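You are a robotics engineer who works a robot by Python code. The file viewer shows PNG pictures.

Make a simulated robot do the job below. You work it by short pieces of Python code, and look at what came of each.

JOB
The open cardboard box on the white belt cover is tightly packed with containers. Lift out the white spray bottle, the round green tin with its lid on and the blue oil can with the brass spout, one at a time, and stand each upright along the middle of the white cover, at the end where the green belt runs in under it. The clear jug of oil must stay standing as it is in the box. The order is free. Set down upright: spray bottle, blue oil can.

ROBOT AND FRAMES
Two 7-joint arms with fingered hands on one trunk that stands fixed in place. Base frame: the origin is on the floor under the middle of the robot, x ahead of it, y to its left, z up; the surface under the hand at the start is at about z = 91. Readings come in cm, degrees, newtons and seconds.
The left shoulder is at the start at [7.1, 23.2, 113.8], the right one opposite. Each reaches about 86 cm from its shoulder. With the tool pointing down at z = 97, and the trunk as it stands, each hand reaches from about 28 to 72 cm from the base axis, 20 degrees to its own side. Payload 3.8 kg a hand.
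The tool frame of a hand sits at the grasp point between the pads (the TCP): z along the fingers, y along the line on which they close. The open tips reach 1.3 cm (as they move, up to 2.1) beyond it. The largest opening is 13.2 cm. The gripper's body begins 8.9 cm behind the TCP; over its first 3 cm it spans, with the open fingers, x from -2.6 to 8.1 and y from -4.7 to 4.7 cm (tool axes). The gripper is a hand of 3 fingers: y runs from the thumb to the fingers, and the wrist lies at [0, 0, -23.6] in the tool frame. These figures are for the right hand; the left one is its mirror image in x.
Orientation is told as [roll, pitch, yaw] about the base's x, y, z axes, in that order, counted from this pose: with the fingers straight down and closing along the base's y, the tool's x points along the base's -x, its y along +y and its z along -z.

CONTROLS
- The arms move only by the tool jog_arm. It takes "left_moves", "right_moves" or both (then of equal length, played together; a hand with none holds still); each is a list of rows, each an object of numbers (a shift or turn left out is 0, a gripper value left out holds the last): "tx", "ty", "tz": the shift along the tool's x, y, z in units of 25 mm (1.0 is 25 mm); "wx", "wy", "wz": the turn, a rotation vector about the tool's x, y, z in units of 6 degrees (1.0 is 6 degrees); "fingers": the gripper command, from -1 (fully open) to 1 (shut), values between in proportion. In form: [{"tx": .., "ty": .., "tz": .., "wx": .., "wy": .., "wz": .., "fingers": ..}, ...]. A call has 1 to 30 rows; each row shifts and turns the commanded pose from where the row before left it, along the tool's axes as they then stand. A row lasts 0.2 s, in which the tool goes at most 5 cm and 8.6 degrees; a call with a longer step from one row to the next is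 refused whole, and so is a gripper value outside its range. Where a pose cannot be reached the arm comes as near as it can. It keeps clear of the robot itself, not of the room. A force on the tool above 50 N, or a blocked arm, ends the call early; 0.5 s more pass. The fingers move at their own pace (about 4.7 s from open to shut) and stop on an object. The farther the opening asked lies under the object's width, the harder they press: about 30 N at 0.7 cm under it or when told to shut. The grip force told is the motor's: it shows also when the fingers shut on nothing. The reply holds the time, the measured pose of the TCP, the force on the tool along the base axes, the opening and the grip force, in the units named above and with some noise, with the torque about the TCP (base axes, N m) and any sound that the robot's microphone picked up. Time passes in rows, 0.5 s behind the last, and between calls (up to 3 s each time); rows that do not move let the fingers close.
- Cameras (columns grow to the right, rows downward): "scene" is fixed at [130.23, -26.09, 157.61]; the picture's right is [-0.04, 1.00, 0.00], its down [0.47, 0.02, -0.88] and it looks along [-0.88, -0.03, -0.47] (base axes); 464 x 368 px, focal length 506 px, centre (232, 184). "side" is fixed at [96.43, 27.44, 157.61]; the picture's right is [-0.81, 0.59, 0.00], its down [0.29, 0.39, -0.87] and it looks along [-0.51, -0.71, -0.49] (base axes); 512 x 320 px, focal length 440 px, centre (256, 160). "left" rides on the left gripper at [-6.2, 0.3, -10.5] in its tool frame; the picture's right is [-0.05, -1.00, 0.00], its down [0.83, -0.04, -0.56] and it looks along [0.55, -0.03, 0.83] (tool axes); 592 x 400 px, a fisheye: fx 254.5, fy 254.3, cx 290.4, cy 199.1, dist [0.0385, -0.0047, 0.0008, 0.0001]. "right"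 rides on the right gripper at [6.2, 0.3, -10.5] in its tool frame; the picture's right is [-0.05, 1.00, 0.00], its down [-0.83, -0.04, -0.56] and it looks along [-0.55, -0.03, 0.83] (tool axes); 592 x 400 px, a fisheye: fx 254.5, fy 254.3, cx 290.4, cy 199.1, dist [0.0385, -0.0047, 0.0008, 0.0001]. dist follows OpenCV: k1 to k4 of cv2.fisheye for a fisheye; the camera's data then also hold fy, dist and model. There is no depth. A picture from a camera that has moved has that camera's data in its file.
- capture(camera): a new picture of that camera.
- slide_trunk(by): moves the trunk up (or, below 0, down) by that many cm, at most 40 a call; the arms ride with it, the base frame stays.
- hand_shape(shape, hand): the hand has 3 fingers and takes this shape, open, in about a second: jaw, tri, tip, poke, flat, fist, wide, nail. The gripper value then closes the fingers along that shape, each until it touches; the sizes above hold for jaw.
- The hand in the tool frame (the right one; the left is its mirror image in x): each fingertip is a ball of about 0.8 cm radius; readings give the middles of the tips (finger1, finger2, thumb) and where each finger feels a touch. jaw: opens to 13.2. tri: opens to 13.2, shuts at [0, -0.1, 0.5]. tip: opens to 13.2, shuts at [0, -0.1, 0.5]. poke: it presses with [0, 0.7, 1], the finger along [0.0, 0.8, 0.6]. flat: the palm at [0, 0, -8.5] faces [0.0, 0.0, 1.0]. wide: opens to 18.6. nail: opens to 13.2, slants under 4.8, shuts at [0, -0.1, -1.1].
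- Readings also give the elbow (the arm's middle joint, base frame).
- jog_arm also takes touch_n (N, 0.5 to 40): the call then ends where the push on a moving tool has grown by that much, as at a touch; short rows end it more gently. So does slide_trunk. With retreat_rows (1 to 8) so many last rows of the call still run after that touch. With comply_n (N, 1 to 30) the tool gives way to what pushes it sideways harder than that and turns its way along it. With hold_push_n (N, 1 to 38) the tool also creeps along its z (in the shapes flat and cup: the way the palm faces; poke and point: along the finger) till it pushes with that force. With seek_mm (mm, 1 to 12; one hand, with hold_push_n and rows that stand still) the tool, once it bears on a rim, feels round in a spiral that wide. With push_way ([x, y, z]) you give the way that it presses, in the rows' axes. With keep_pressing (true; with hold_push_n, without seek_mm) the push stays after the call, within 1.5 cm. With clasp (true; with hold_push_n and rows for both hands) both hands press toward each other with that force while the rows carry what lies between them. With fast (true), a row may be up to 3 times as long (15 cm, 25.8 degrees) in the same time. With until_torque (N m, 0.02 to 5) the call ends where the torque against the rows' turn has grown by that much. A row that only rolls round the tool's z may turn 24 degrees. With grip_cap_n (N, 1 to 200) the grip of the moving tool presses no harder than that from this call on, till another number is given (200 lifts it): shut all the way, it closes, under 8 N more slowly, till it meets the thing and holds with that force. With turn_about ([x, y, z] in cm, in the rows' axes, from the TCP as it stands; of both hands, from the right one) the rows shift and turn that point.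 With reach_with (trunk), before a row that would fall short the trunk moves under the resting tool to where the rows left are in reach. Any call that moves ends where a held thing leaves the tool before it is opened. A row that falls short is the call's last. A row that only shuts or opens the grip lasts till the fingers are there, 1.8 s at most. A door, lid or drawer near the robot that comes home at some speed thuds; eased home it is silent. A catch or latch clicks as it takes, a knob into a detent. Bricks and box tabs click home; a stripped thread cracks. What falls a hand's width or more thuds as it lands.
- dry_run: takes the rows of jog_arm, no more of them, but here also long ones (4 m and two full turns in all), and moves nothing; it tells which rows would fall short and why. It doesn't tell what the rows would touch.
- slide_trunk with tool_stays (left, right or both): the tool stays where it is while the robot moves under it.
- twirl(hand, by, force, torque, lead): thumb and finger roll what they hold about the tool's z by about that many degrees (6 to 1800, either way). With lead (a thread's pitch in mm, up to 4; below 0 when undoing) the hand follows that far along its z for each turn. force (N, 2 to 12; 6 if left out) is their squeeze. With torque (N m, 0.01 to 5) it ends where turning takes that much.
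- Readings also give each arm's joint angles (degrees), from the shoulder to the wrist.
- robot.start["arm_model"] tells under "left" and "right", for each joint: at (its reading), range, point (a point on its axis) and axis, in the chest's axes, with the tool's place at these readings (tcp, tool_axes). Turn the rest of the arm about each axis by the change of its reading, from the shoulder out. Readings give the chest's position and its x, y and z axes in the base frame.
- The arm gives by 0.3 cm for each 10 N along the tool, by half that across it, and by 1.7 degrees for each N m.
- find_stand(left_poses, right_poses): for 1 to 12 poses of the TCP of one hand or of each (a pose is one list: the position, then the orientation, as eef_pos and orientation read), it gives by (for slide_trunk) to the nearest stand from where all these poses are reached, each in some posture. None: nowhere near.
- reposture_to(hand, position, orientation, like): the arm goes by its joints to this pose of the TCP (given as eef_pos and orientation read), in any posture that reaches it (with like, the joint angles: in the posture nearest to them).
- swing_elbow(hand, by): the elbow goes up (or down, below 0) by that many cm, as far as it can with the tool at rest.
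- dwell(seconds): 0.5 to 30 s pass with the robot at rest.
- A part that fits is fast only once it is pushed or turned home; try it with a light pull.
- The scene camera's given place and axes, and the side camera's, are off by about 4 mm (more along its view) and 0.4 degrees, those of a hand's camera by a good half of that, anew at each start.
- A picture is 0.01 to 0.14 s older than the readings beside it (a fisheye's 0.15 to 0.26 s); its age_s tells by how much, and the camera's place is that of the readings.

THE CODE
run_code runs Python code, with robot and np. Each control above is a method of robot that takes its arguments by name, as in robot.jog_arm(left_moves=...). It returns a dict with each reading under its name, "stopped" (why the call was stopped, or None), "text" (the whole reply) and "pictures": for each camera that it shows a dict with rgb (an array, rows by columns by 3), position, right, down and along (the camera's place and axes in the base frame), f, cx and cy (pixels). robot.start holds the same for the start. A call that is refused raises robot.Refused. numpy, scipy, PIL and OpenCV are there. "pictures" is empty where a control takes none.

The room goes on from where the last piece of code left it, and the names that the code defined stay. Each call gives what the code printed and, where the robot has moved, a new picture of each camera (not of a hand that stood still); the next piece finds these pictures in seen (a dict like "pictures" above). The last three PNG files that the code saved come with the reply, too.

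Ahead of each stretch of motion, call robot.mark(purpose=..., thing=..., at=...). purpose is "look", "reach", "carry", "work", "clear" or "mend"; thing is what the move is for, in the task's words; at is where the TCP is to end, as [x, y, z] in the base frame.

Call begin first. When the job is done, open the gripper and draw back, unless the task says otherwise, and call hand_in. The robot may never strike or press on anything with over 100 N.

Request:
begin()

```text
The code runs in /workdir/runs/start0.
t: 0.0
left_eef_pos: [43.96, -1.85, 117.44]
left_orientation: [0.0, 0.0, 0.1]
left_wrist_force: [0.0, 0.7, -0.5]
left_ft_torque: [0.0, 0.0, -0.04]
left_opening: 13.2
left_grasp_force: 0.0
left_shape: jaw
left_fingertips: [[-1.2, 7.35, 0.48], [1.18, 7.33, 0.46], [0.06, -7.58, 0.36]]
left_joint angles: [143.3, 39.4, -76.4, 77.0, -57.9, 104.5, -15.9]
left_elbow: [33.75, 24.78, 132.32]
right_eef_pos: [32.81, -42.63, 127.64]
right_orientation: [0.0, 0.0, 0.0]
right_wrist_force: [-1.0, 0.0, 0.4]
right_ft_torque: [0.01, 0.02, 0.02]
right_opening: 13.19
right_grasp_force: 0.1
right_shape: jaw
right_fingertips: [[1.21, 7.36, 0.47], [-1.33, 7.29, 0.54], [-0.02, -7.45, 0.38]]
right_joint angles: [35.2, 143.2, 5.7, 77.9, -39.3, 115.0, 96.8]
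right_elbow: [6.8, -43.62, 136.59]
trunk travel left (down, up): [-41.5, 6.7]
chest position: [2.83, -0.09, 111.67]
chest axes: [[0.9291, 0.0, -0.3699], [0.0, 1.0, 0.0], [0.3699, 0.0, 0.9291]]
at 0 s; pictures: scene, right, left, side
```

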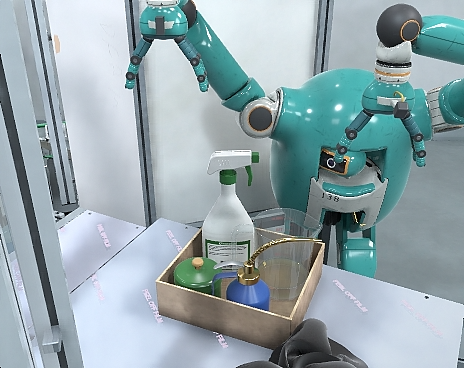

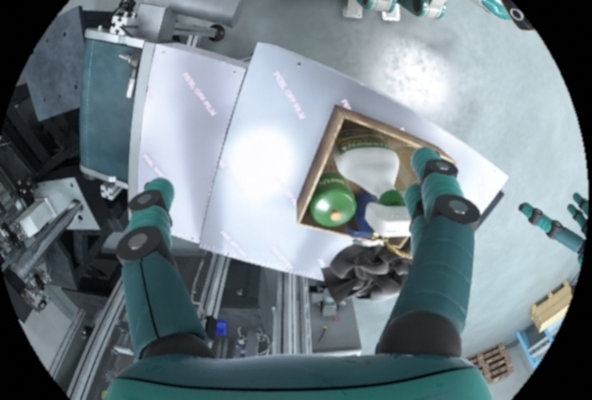

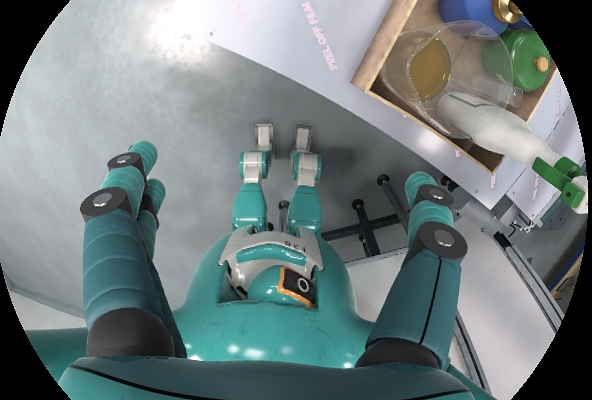

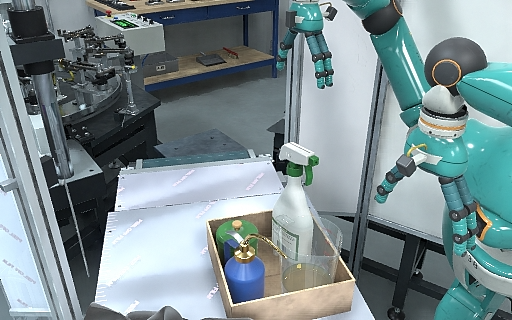

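```python
from PIL import Image
import cv2, json
S=robot.start
print(S.keys())
P0=S['pictures']
for k,p in P0.items():
    print(k,{a:(b if a!='rgb' else b.shape) for a,b in p.items()})
def up(p,name,box=None,s=3):
    im=Image.fromarray(p['rgb'])
    if box: im=im.crop(box)
    im=im.resize((im.width*s,im.height*s),Image.BICUBIC); im.save(name)
up(P0['scene'],'a.png',(130,130,360,368),5)
up(P0['side'],'b.png',(180,120,380,320),6)
up(P0['right'],'c.png',(60,10,530,320),3)
print(S['arm_model'])
```

```text
dict_keys(['stopped', 'text', 't', 'left_eef_pos', 'left_orientation', 'left_wrist_force', 'left_ft_torque', 'left_opening', 'left_grasp_force', 'left_shape', 'left_fingertips', 'left_joint angles', 'left_elbow', 'right_eef_pos', 'right_orientation', 'right_wrist_force', 'right_ft_torque', 'right_opening', 'right_grasp_force', 'right_shape', 'right_fingertips', 'right_joint angles', 'right_elbow', 'trunk travel left (down, up)', 'chest position', 'chest axes', 'pictures', 'arm_model'])
scene {'position': array([130.23, -26.09, 157.61]), 'right': array([-0.0358,  0.9994,  0.    ]), 'down': array([ 0.471 ,  0.0169, -0.882 ]), 'along': array([-0.8814, -0.0316, -0.4713]), 'f': 505.5, 'cx': 232.0, 'cy': 184.0, 'age_s': 0.086, 'rgb': (368, 464, 3)}
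right {'position': array([ 26.82, -42.32, 138.07]), 'right': array([0.0517, 0.9986, 0.0014]), 'down': array([ 0.8307, -0.0438,  0.5549]), 'along': array([ 0.5543, -0.0276, -0.8318]), 'f': 254.5, 'cx': 290.4, 'cy': 199.1, 'fy': 254.3, 'dist': array([ 0.0385, -0.0047,  0.0008,  0.0001]), 'model': 'fisheye', 'age_s': 0.241, 'rgb': (400, 592, 3)}
left {'position': array([ 50.19,  -1.48, 127.99]), 'right': array([ 5.140e-02, -9.987e-01,  6.000e-04]), 'down': array([-0.8307, -0.0425,  0.5551]), 'along': array([-0.5544, -0.0289, -0.8317]), 'f': 254.5, 'cx': 290.4, 'cy': 199.1, 'fy': 254.3, 'dist': array([ 0.0385, -0.0047,  0.0008,  0.0001]), 'model': 'fisheye', 'age_s': 0.244, 'rgb': (400, 592, 3)}
side {'position': array([ 96.43,  27.44, 157.61]), 'right': array([-0.8085,  0.5885,  0.    ]), 'down': array([ 0.287 ,  0.3943, -0.873 ]), 'along': array([-0.5138, -0.7058, -0.4877]), 'f': 439.6, 'cx': 256.0, 'cy': 160.0, 'age_s': 0.09, 'rgb': (320, 512, 3)}
{'left': {'at': [143.29, 39.41, -76.39, 76.99, -57.87, 104.46, -15.91], 'range': [[-66.0, 170.0], [-23.0, 147.0], [-147.0, 147.0], [2.0, 144.0], [-164.0, 164.0], [-115.0, 115.0], [-172.0, 172.0]], 'point': [[2.0, 17.39, 0.0], [3.22, 23.2, 3.51], [8.57, 24.58, 11.45], [21.15, 24.86, 30.41], [24.2, 17.06, 35.83], [27.34, -1.77, 42.53], [29.37, -1.78, 37.42]], 'axis': [[0.0, -0.9553, -0.2955], [-0.8016, -0.1767, 0.5711], [-0.5534, -0.142, -0.8207], [0.8323, -0.0576, -0.5513], [-0.1549, 0.9308, -0.331], [0.8933, 0.275, 0.3554], [-0.3698, 0.0006, 0.9291]], 'slides': [False, False, False, False, False, False, False], 'tcp': [36.08, -1.79, 20.57], 'tool_axes': [[-0.9291, -0.0009, -0.3698], [-0.0007, 1.0, -0.0009], [0.3698, -0.0006, -0.9291]]}, 'right': {'at': [35.17, 143.19, 5.71, 77.9, -39.34, 115.03, 96.79], 'range': [[-66.0, 170.0],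 [-23.0, 147.0], [-147.0, 147.0], [2.0, 144.0], [-164.0, 164.0], [-115.0, 115.0], [-172.0, 172.0]], 'point': [[2.0, -17.39, 0.0], [3.18, -24.18, 0.36], [-0.1, -30.28, 7.11], [-5.47, -43.8, 24.62], [-0.46, -44.75, 33.18], [13.28, -42.59, 47.88], [15.32, -42.59, 42.77]], 'axis': [[0.0, -0.9553, 0.2955], [-0.8174, -0.1702, -0.5503], [-0.3386, -0.6309, 0.6981], [-0.545, 0.7363, 0.4011], [0.6791, 0.107, 0.7262], [-0.1097, 0.993, -0.0437], [0.3704, 0.0001, -0.9289]], 'slides': [False, False, False, False, False, False, False], 'tcp': [22.04, -42.59, 25.93], 'tool_axes': [[-0.9289, 0.0001, -0.3704], [0.0001, 1.0, 0.0001], [0.3704, 0.0001, -0.9289]]}}
at 0 s; pictures: a.png, b.png, c.png
```

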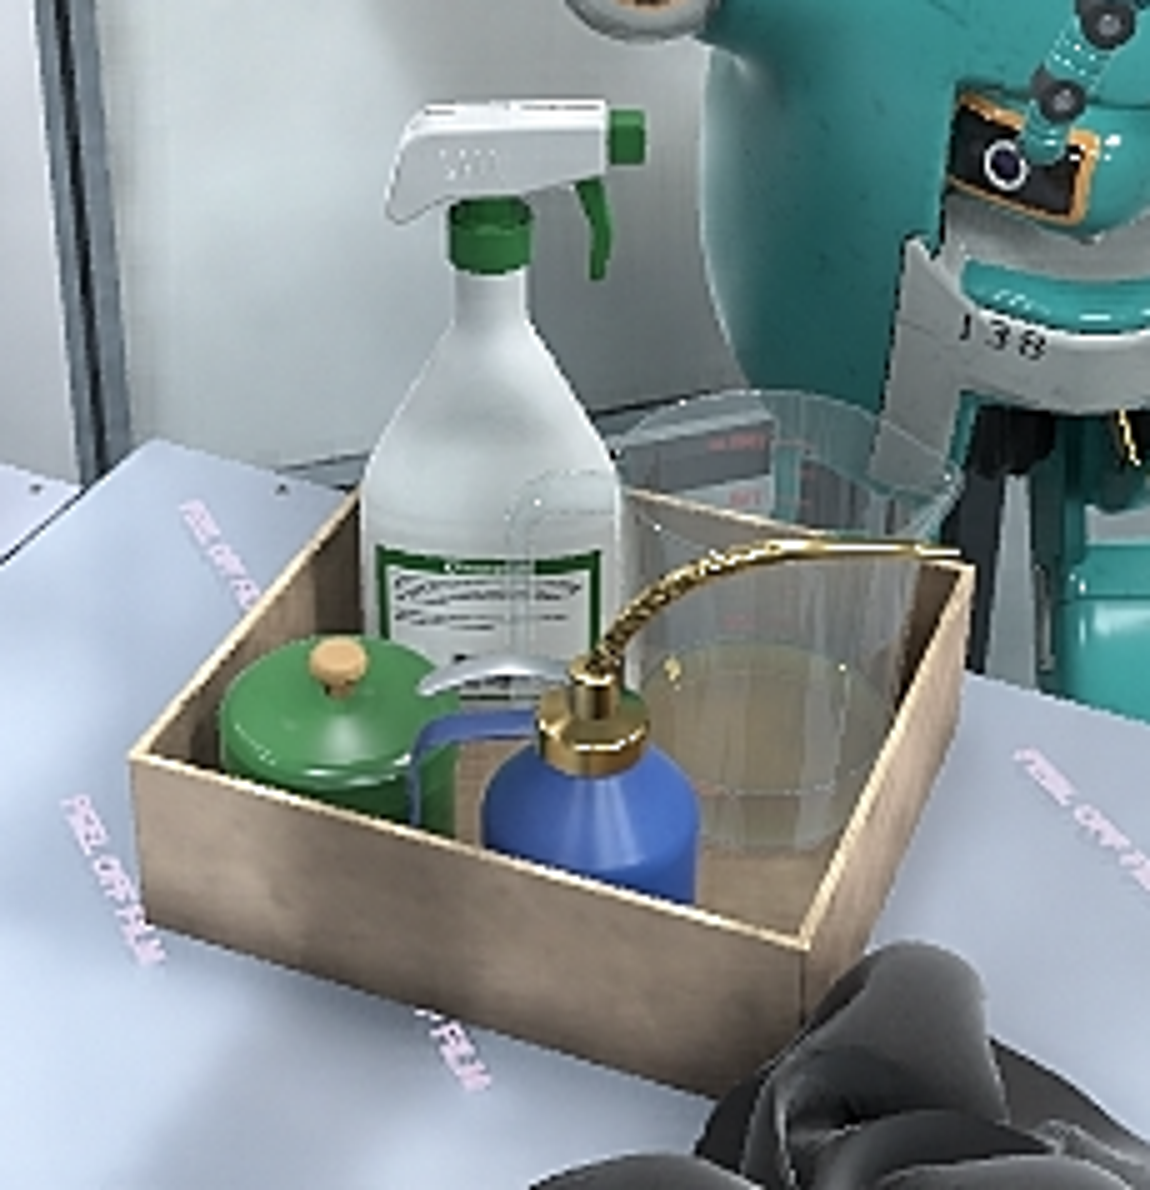

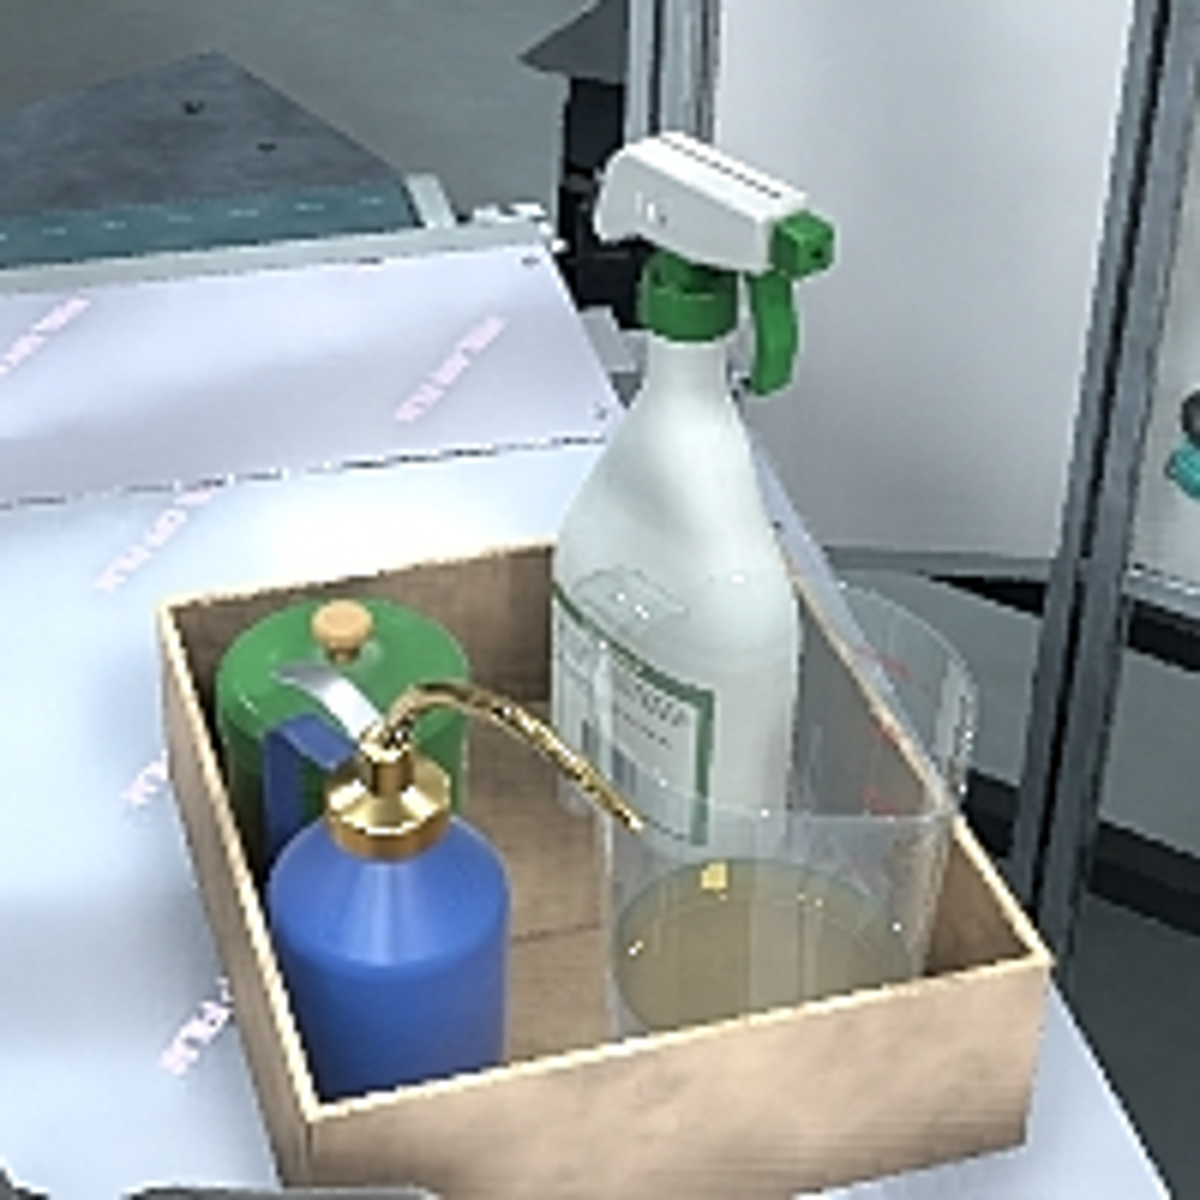

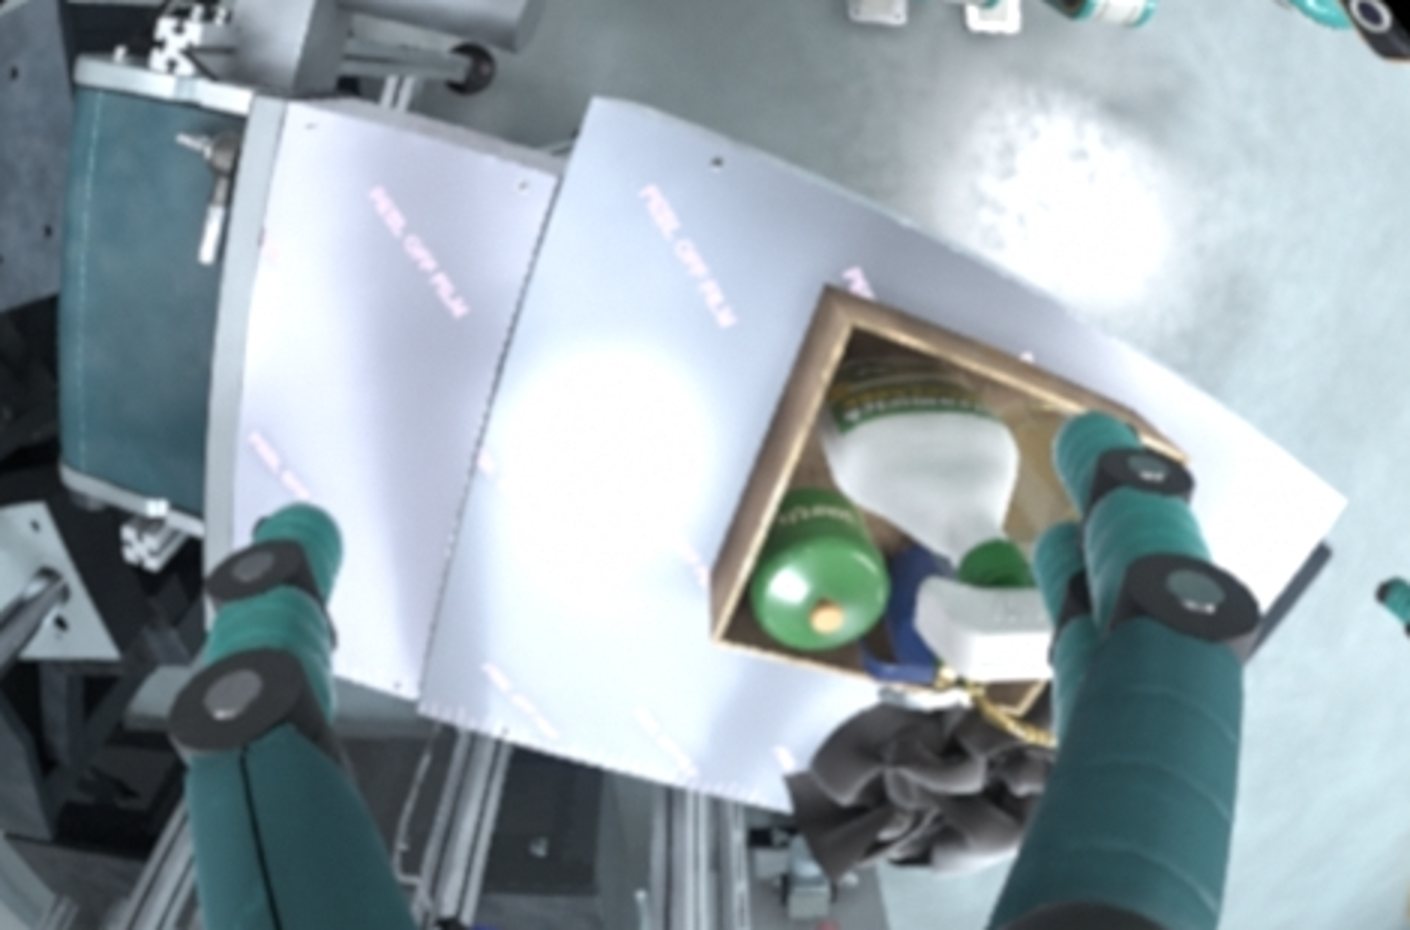

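```python
def ray(p,u,v):
    x=(u-p['cx'])/p['f']; y=(v-p['cy'])/p.get('fy',p['f'])
    if p.get('model')=='fisheye':
        k=p['dist']; rd=np.hypot(x,y); th=rd
        for _ in range(20):
            th=th-(th*(1+k[0]*th**2+k[1]*th**4+k[2]*th**6+k[3]*th**8)-rd)/(1+3*k[0]*th**2+5*k[1]*th**4+7*k[2]*th**6+9*k[3]*th**8)
        s=np.sin(th)/max(rd,1e-9); d=np.array([x*s,y*s,np.cos(th)])
    else: d=np.array([x,y,1.])
    d=d[0]*np.array(p['right'])+d[1]*np.array(p['down'])+d[2]*np.array(p['along'])
    return np.array(p['position'],float),d/np.linalg.norm(d)
def proj(p,X):
    X=np.atleast_2d(np.array(X,float))-p['position']
    x=X@p['right'];y=X@p['down'];z=X@p['along']
    if p.get('model')=='fisheye':
        k=p['dist'];r=np.hypot(x,y);th=np.arctan2(r,z)
        rd=th*(1+k[0]*th**2+k[1]*th**4+k[2]*th**6+k[3]*th**8)
        return np.stack([p['cx']+p['f']*rd*x/np.maximum(r,1e-9),p['cy']+p['fy']*rd*y/np.maximum(r,1e-9)],-1)
    return np.stack([p['cx']+p['f']*x/z,p['cy']+p['f']*y/z],-1)
def onz(p,u,v,z):
    o,d=ray(p,u,v); return o+d*(z-o[2])/d[2]
def tri(*obs):
    A=np.zeros((3,3));b=np.zeros(3);R=[]
    for p,u,v in obs:
        o,d=ray(p,u,v);M=np.eye(3)-np.outer(d,d);A+=M;b+=M@o;R.append((o,M))
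    X=np.linalg.solve(A,b)
    return X.round(2),[round(float(np.linalg.norm(M@(X-o))),2) for o,M in R]
sc,sd,rc,lc=P0['scene'],P0['side'],P0['right'],P0['left']
A=lambda x,y:(sc,130+x/5,130+y/5)
B=lambda x,y:(sd,180+x/6,120+y/6)
C=lambda x,y:(rc,60+x/3,10+y/3)
print('knob',tri(A(338,660),B(343,622),C(826,617)))
print('box corner front-right',tri(A(133,757),B(162,603),C(718,640)))
print('box corner front-left',tri(A(804,945),B(312,1115)))
print('box corner back-left',tri(A(972,566),B(1048,958)))
print('nozzle',tri(A(640,137),B(818,248)))
print('spout tip',tri(A(958,552),B(640,828)))
print('can top',tri(A(594,675),B(388,742)))
print('cover corner',tri(A(157,438),C(594,97)))
print('screw',tri(A(283,489),C(716,162)))
print('screw2',tri(A(36,488),B(601,412),C(523,186)))
print('screw3',tri(B(530,261),C(310,126)))
print('box bottom', onz(*A(146,920),91), onz(*B(1025,1142),91))
up(sc,'a.png',None,3);up(sd,'b.png',None,3);up(lc,'c.png',(330,0,592,240),5)
```

```text
knob (array([ 55.65, -35.19, 100.95]), [0.4, 0.38, 0.24])
box corner front-right (array([ 58.89, -42.17,  98.89]), [0.37, 0.37, 0.08])
box corner front-left (array([ 67.9 , -18.58,  99.14]), [0.39, 0.39])
box corner back-left (array([ 46.25, -10.46,  99.21]), [0.41, 0.41])
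nozzle (array([ 44.72, -24.23, 117.3 ]), [0.28, 0.28])
spout tip (array([ 60.34, -13.58, 109.52]), [0.37, 0.37])
can top (array([ 60.34, -25.61, 104.23]), [0.29, 0.29])
cover corner (array([ 25.47, -47.42,  91.93]), [0.25, 0.25])
screw (array([ 29.74, -40.74,  91.85]), [0.25, 0.25])
screw2 (array([ 30.22, -52.17,  91.39]), [0.5, 0.57, 0.25])
screw3 (array([ 24.32, -65.47,  90.79]), [0.19, 0.19])
box bottom [ 58.18226566 -42.42305754  91.        ] [ 46.44009955 -10.17550636  91.        ]
at 0 s; pictures: a.png, b.png, c.png
```

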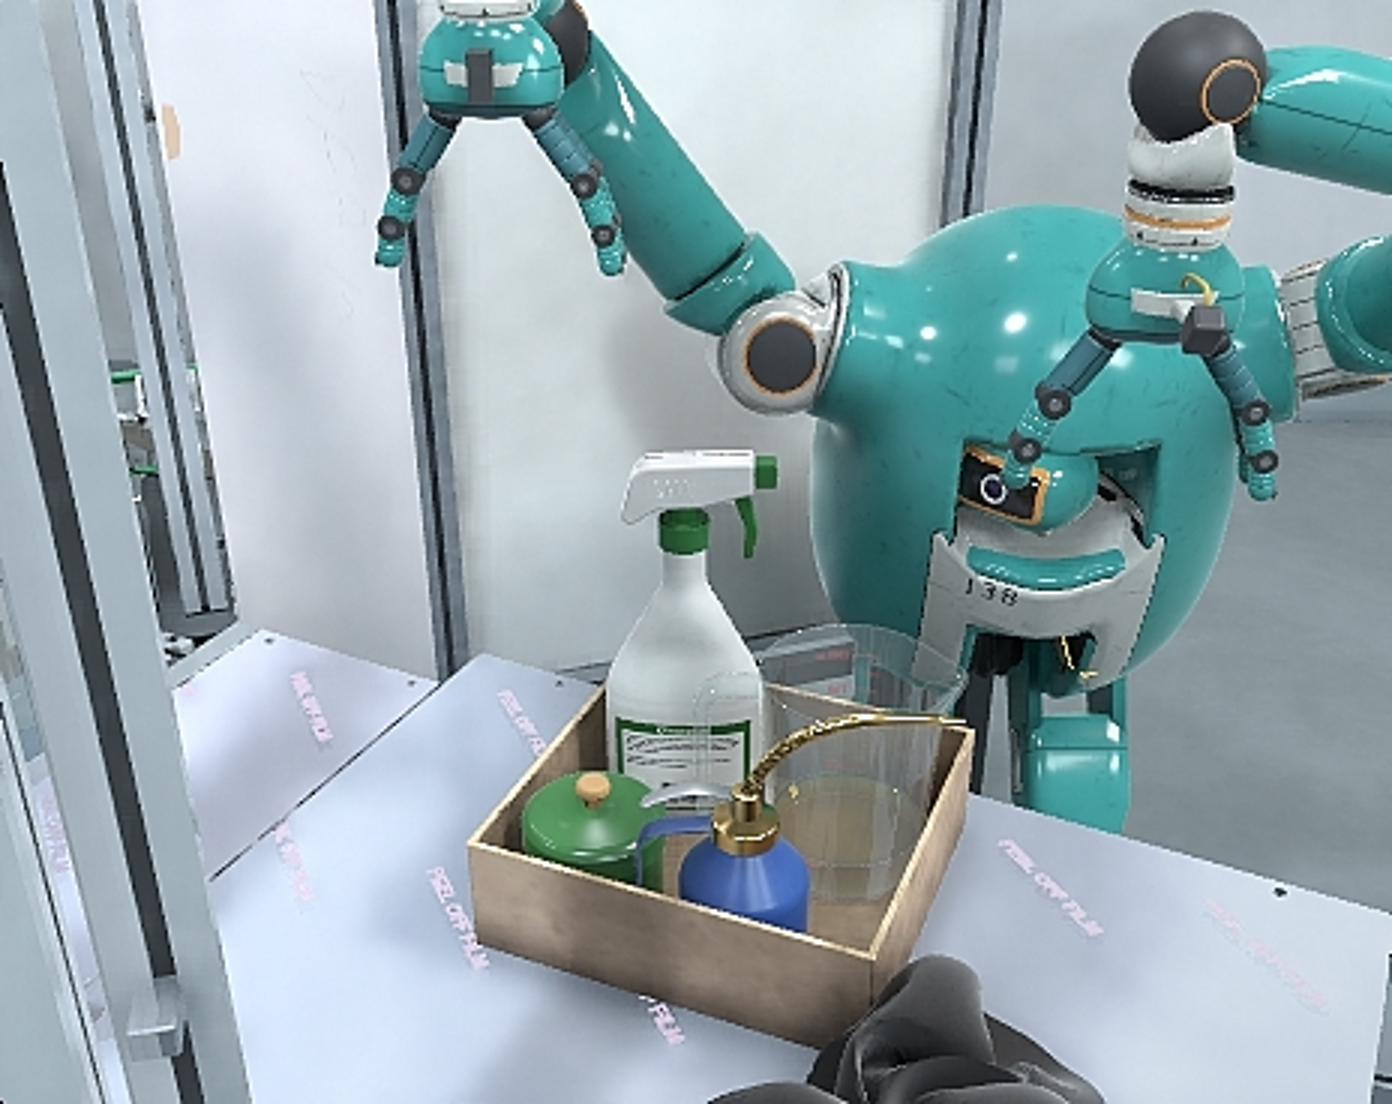

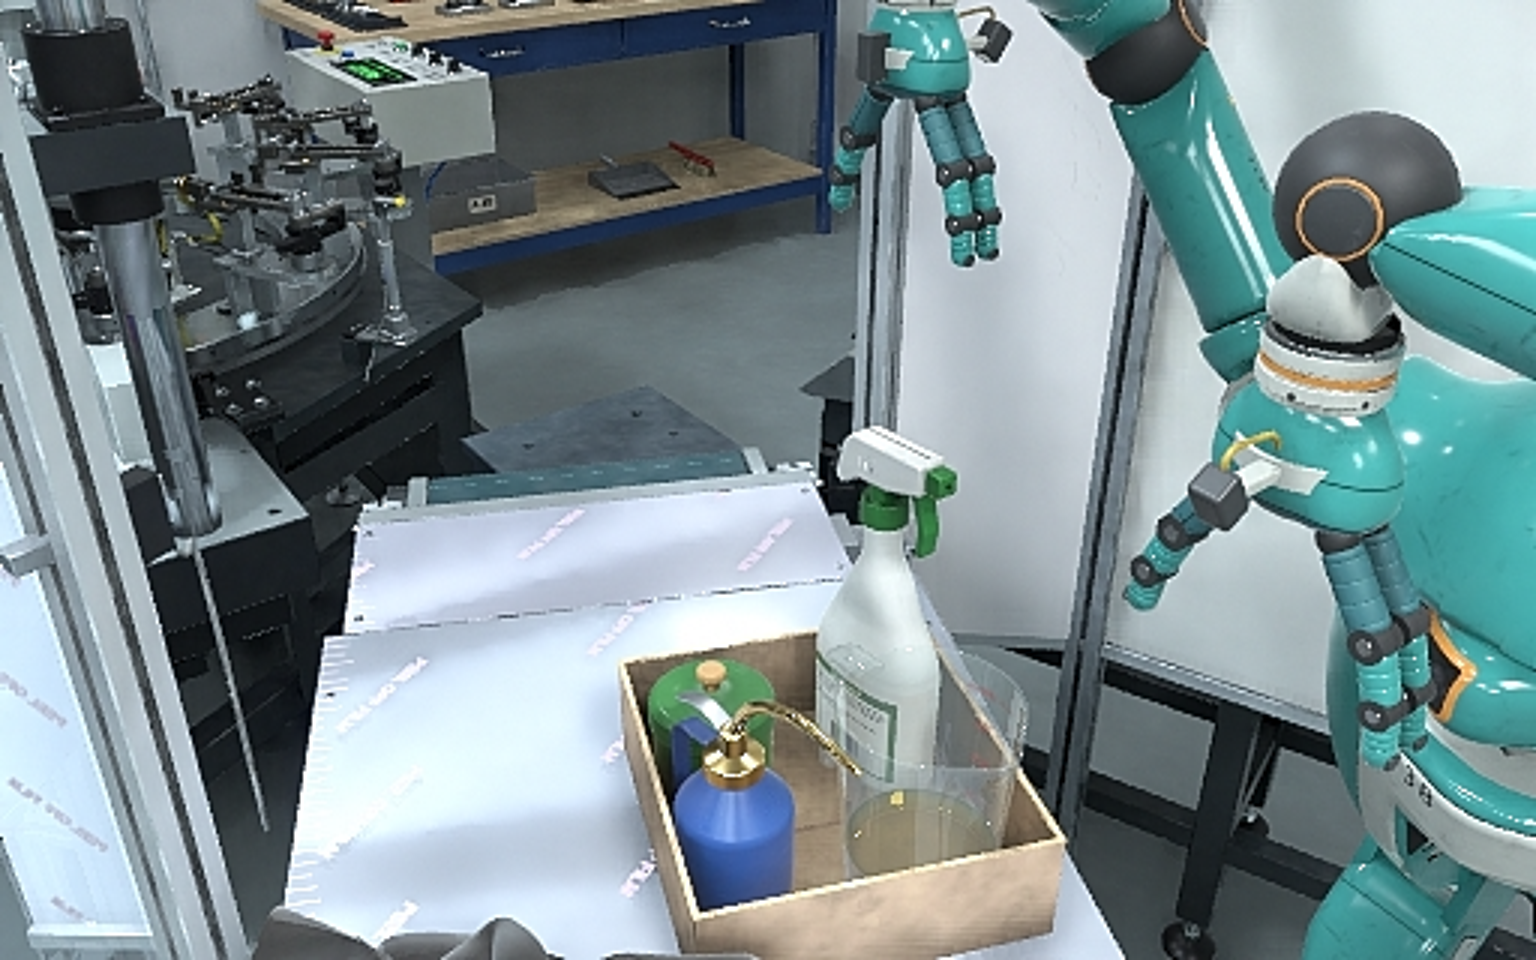

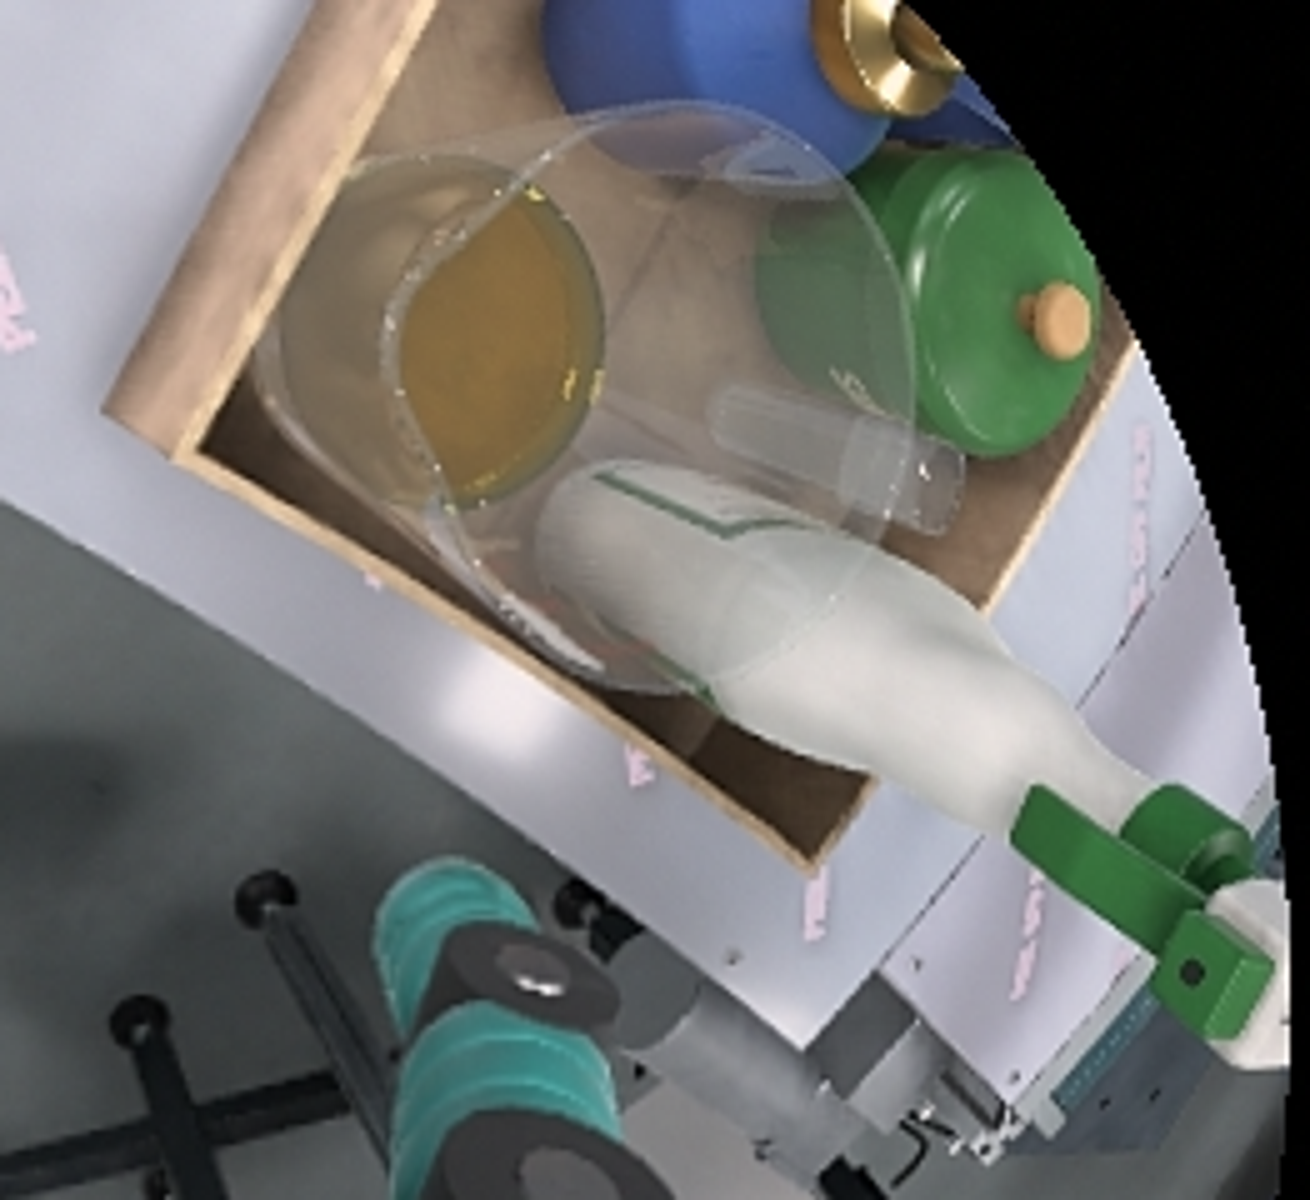

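```python
def ortho(p,z,x0=10,x1=90,y0=-100,y1=10,s=10):
    xs=x1-np.arange((x1-x0)*s)/s; ys=y1-np.arange((y1-y0)*s)/s
    X,Y=np.meshgrid(xs,ys,indexing='ij')
    uv=proj(p,np.stack([X.ravel(),Y.ravel(),np.full(X.size,z)],-1)).reshape(X.shape+(2,)).astype(np.float32)
    im=cv2.remap(p['rgb'],uv[...,0]-.5,uv[...,1]-.5,cv2.INTER_CUBIC)
    im=np.ascontiguousarray(im)
    st=10 if s<15 else 5
    for x in range(int(np.ceil(x0/st))*st,x1+1,st):
        cv2.line(im,(0,int((x1-x)*s)),(im.shape[1],int((x1-x)*s)),(255,0,0),1);cv2.putText(im,str(x),(2,int((x1-x)*s)-2),0,.5,(255,0,0),1)
    for y in range(int(np.ceil(y0/st))*st,y1+1,st):
        cv2.line(im,(int((y1-y)*s),0),(int((y1-y)*s),im.shape[0]),(255,0,0),1);cv2.putText(im,str(y),(int((y1-y)*s)+2,12),0,.5,(255,0,0),1)
    return im
Image.fromarray(ortho(rc,91.3)).save('a.png');Image.fromarray(ortho(sd,91.3)).save('b.png');Image.fromarray(ortho(sc,91.3)).save('c.png')
```

```text
at 0 s; pictures: a.png, b.png, c.png
```

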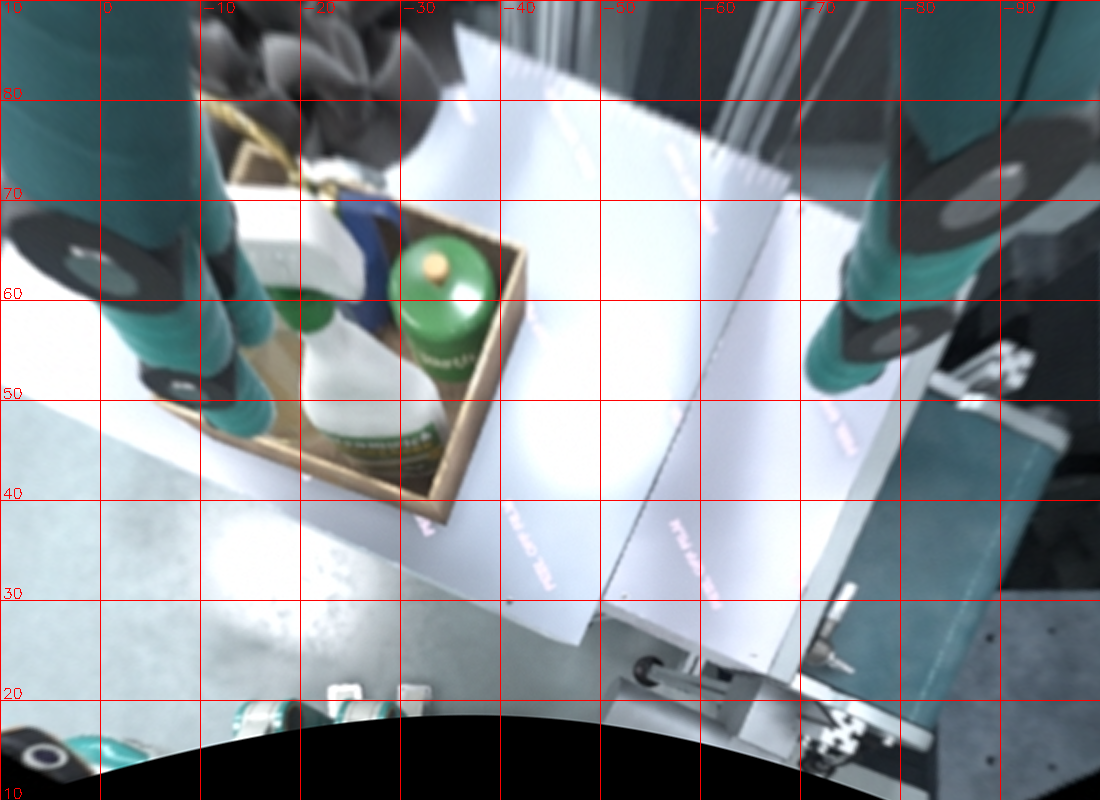

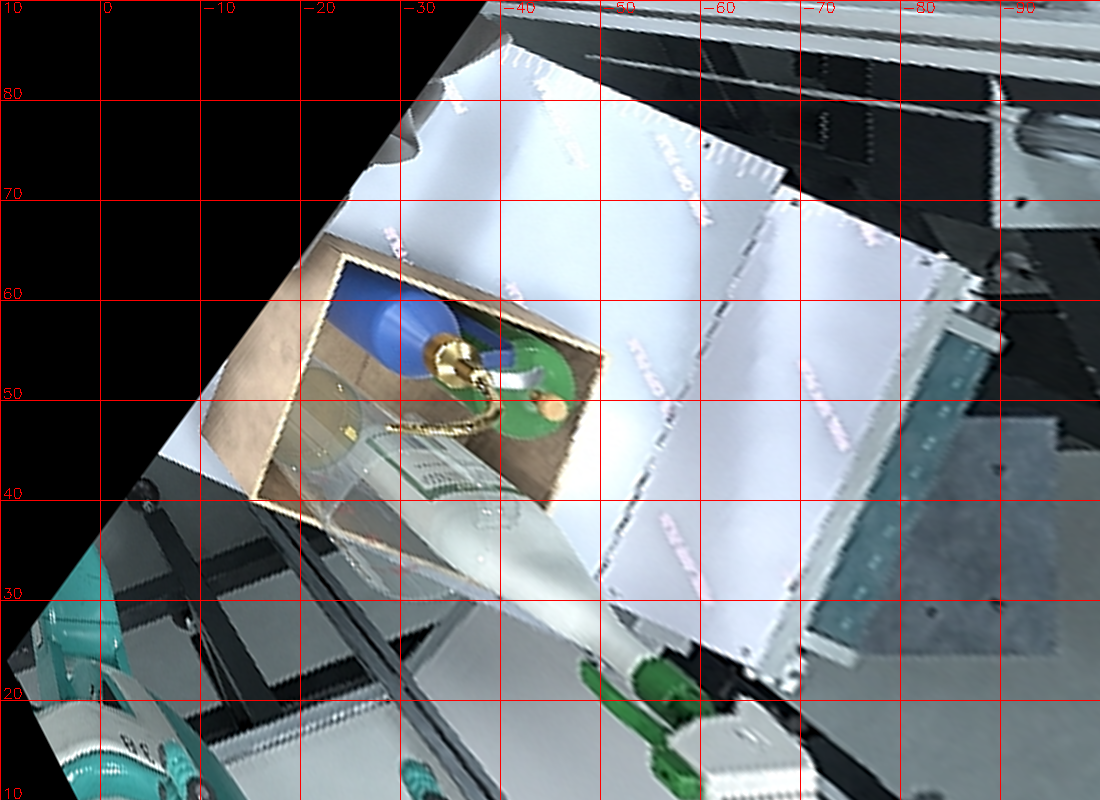

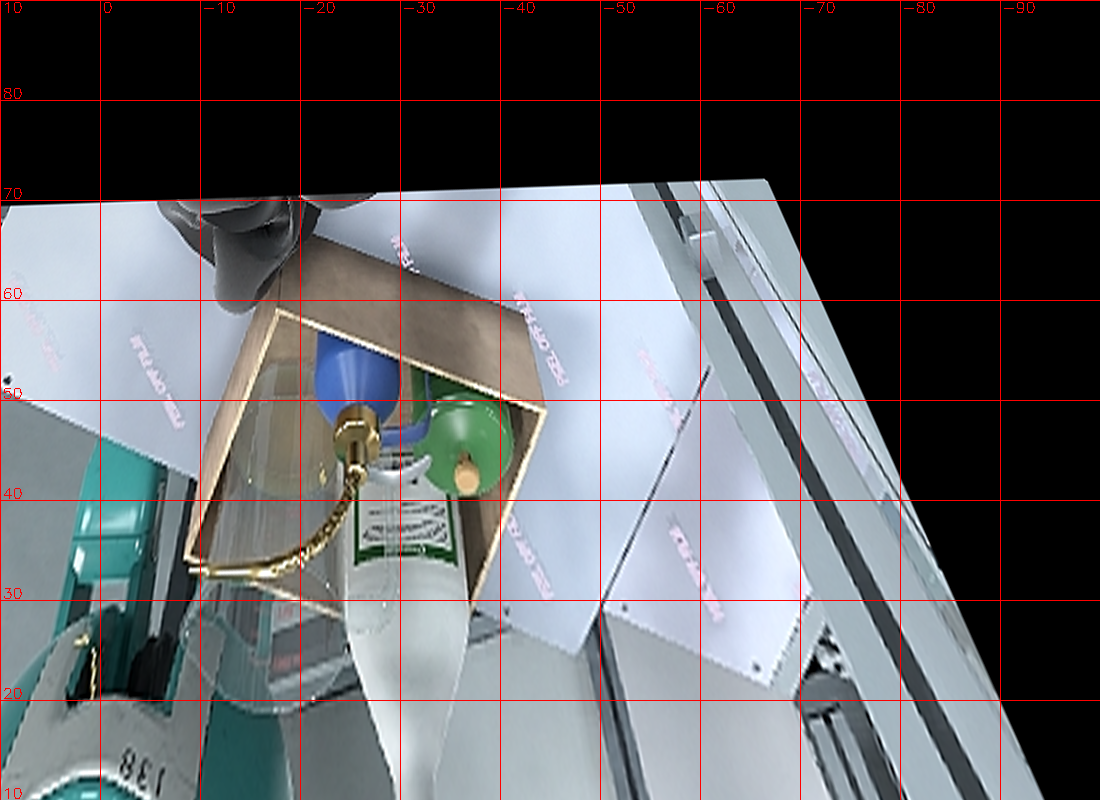

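```python
def cap(cam,n=4):
    ps=[robot.capture(camera=cam)['pictures'][cam] for _ in range(n)]
    p=dict(ps[-1]);p['rgb']=np.mean([q['rgb'].astype(float) for q in ps],0).round().astype(np.uint8);return p
up(sc,'a.png',(364,230,464,368),8)
up(rc,'b.png',(420,120,560,300),7)
up(lc,'c.png',(60,0,420,160),4)
```

```text
at 0 s; pictures: a.png, b.png, c.png
```

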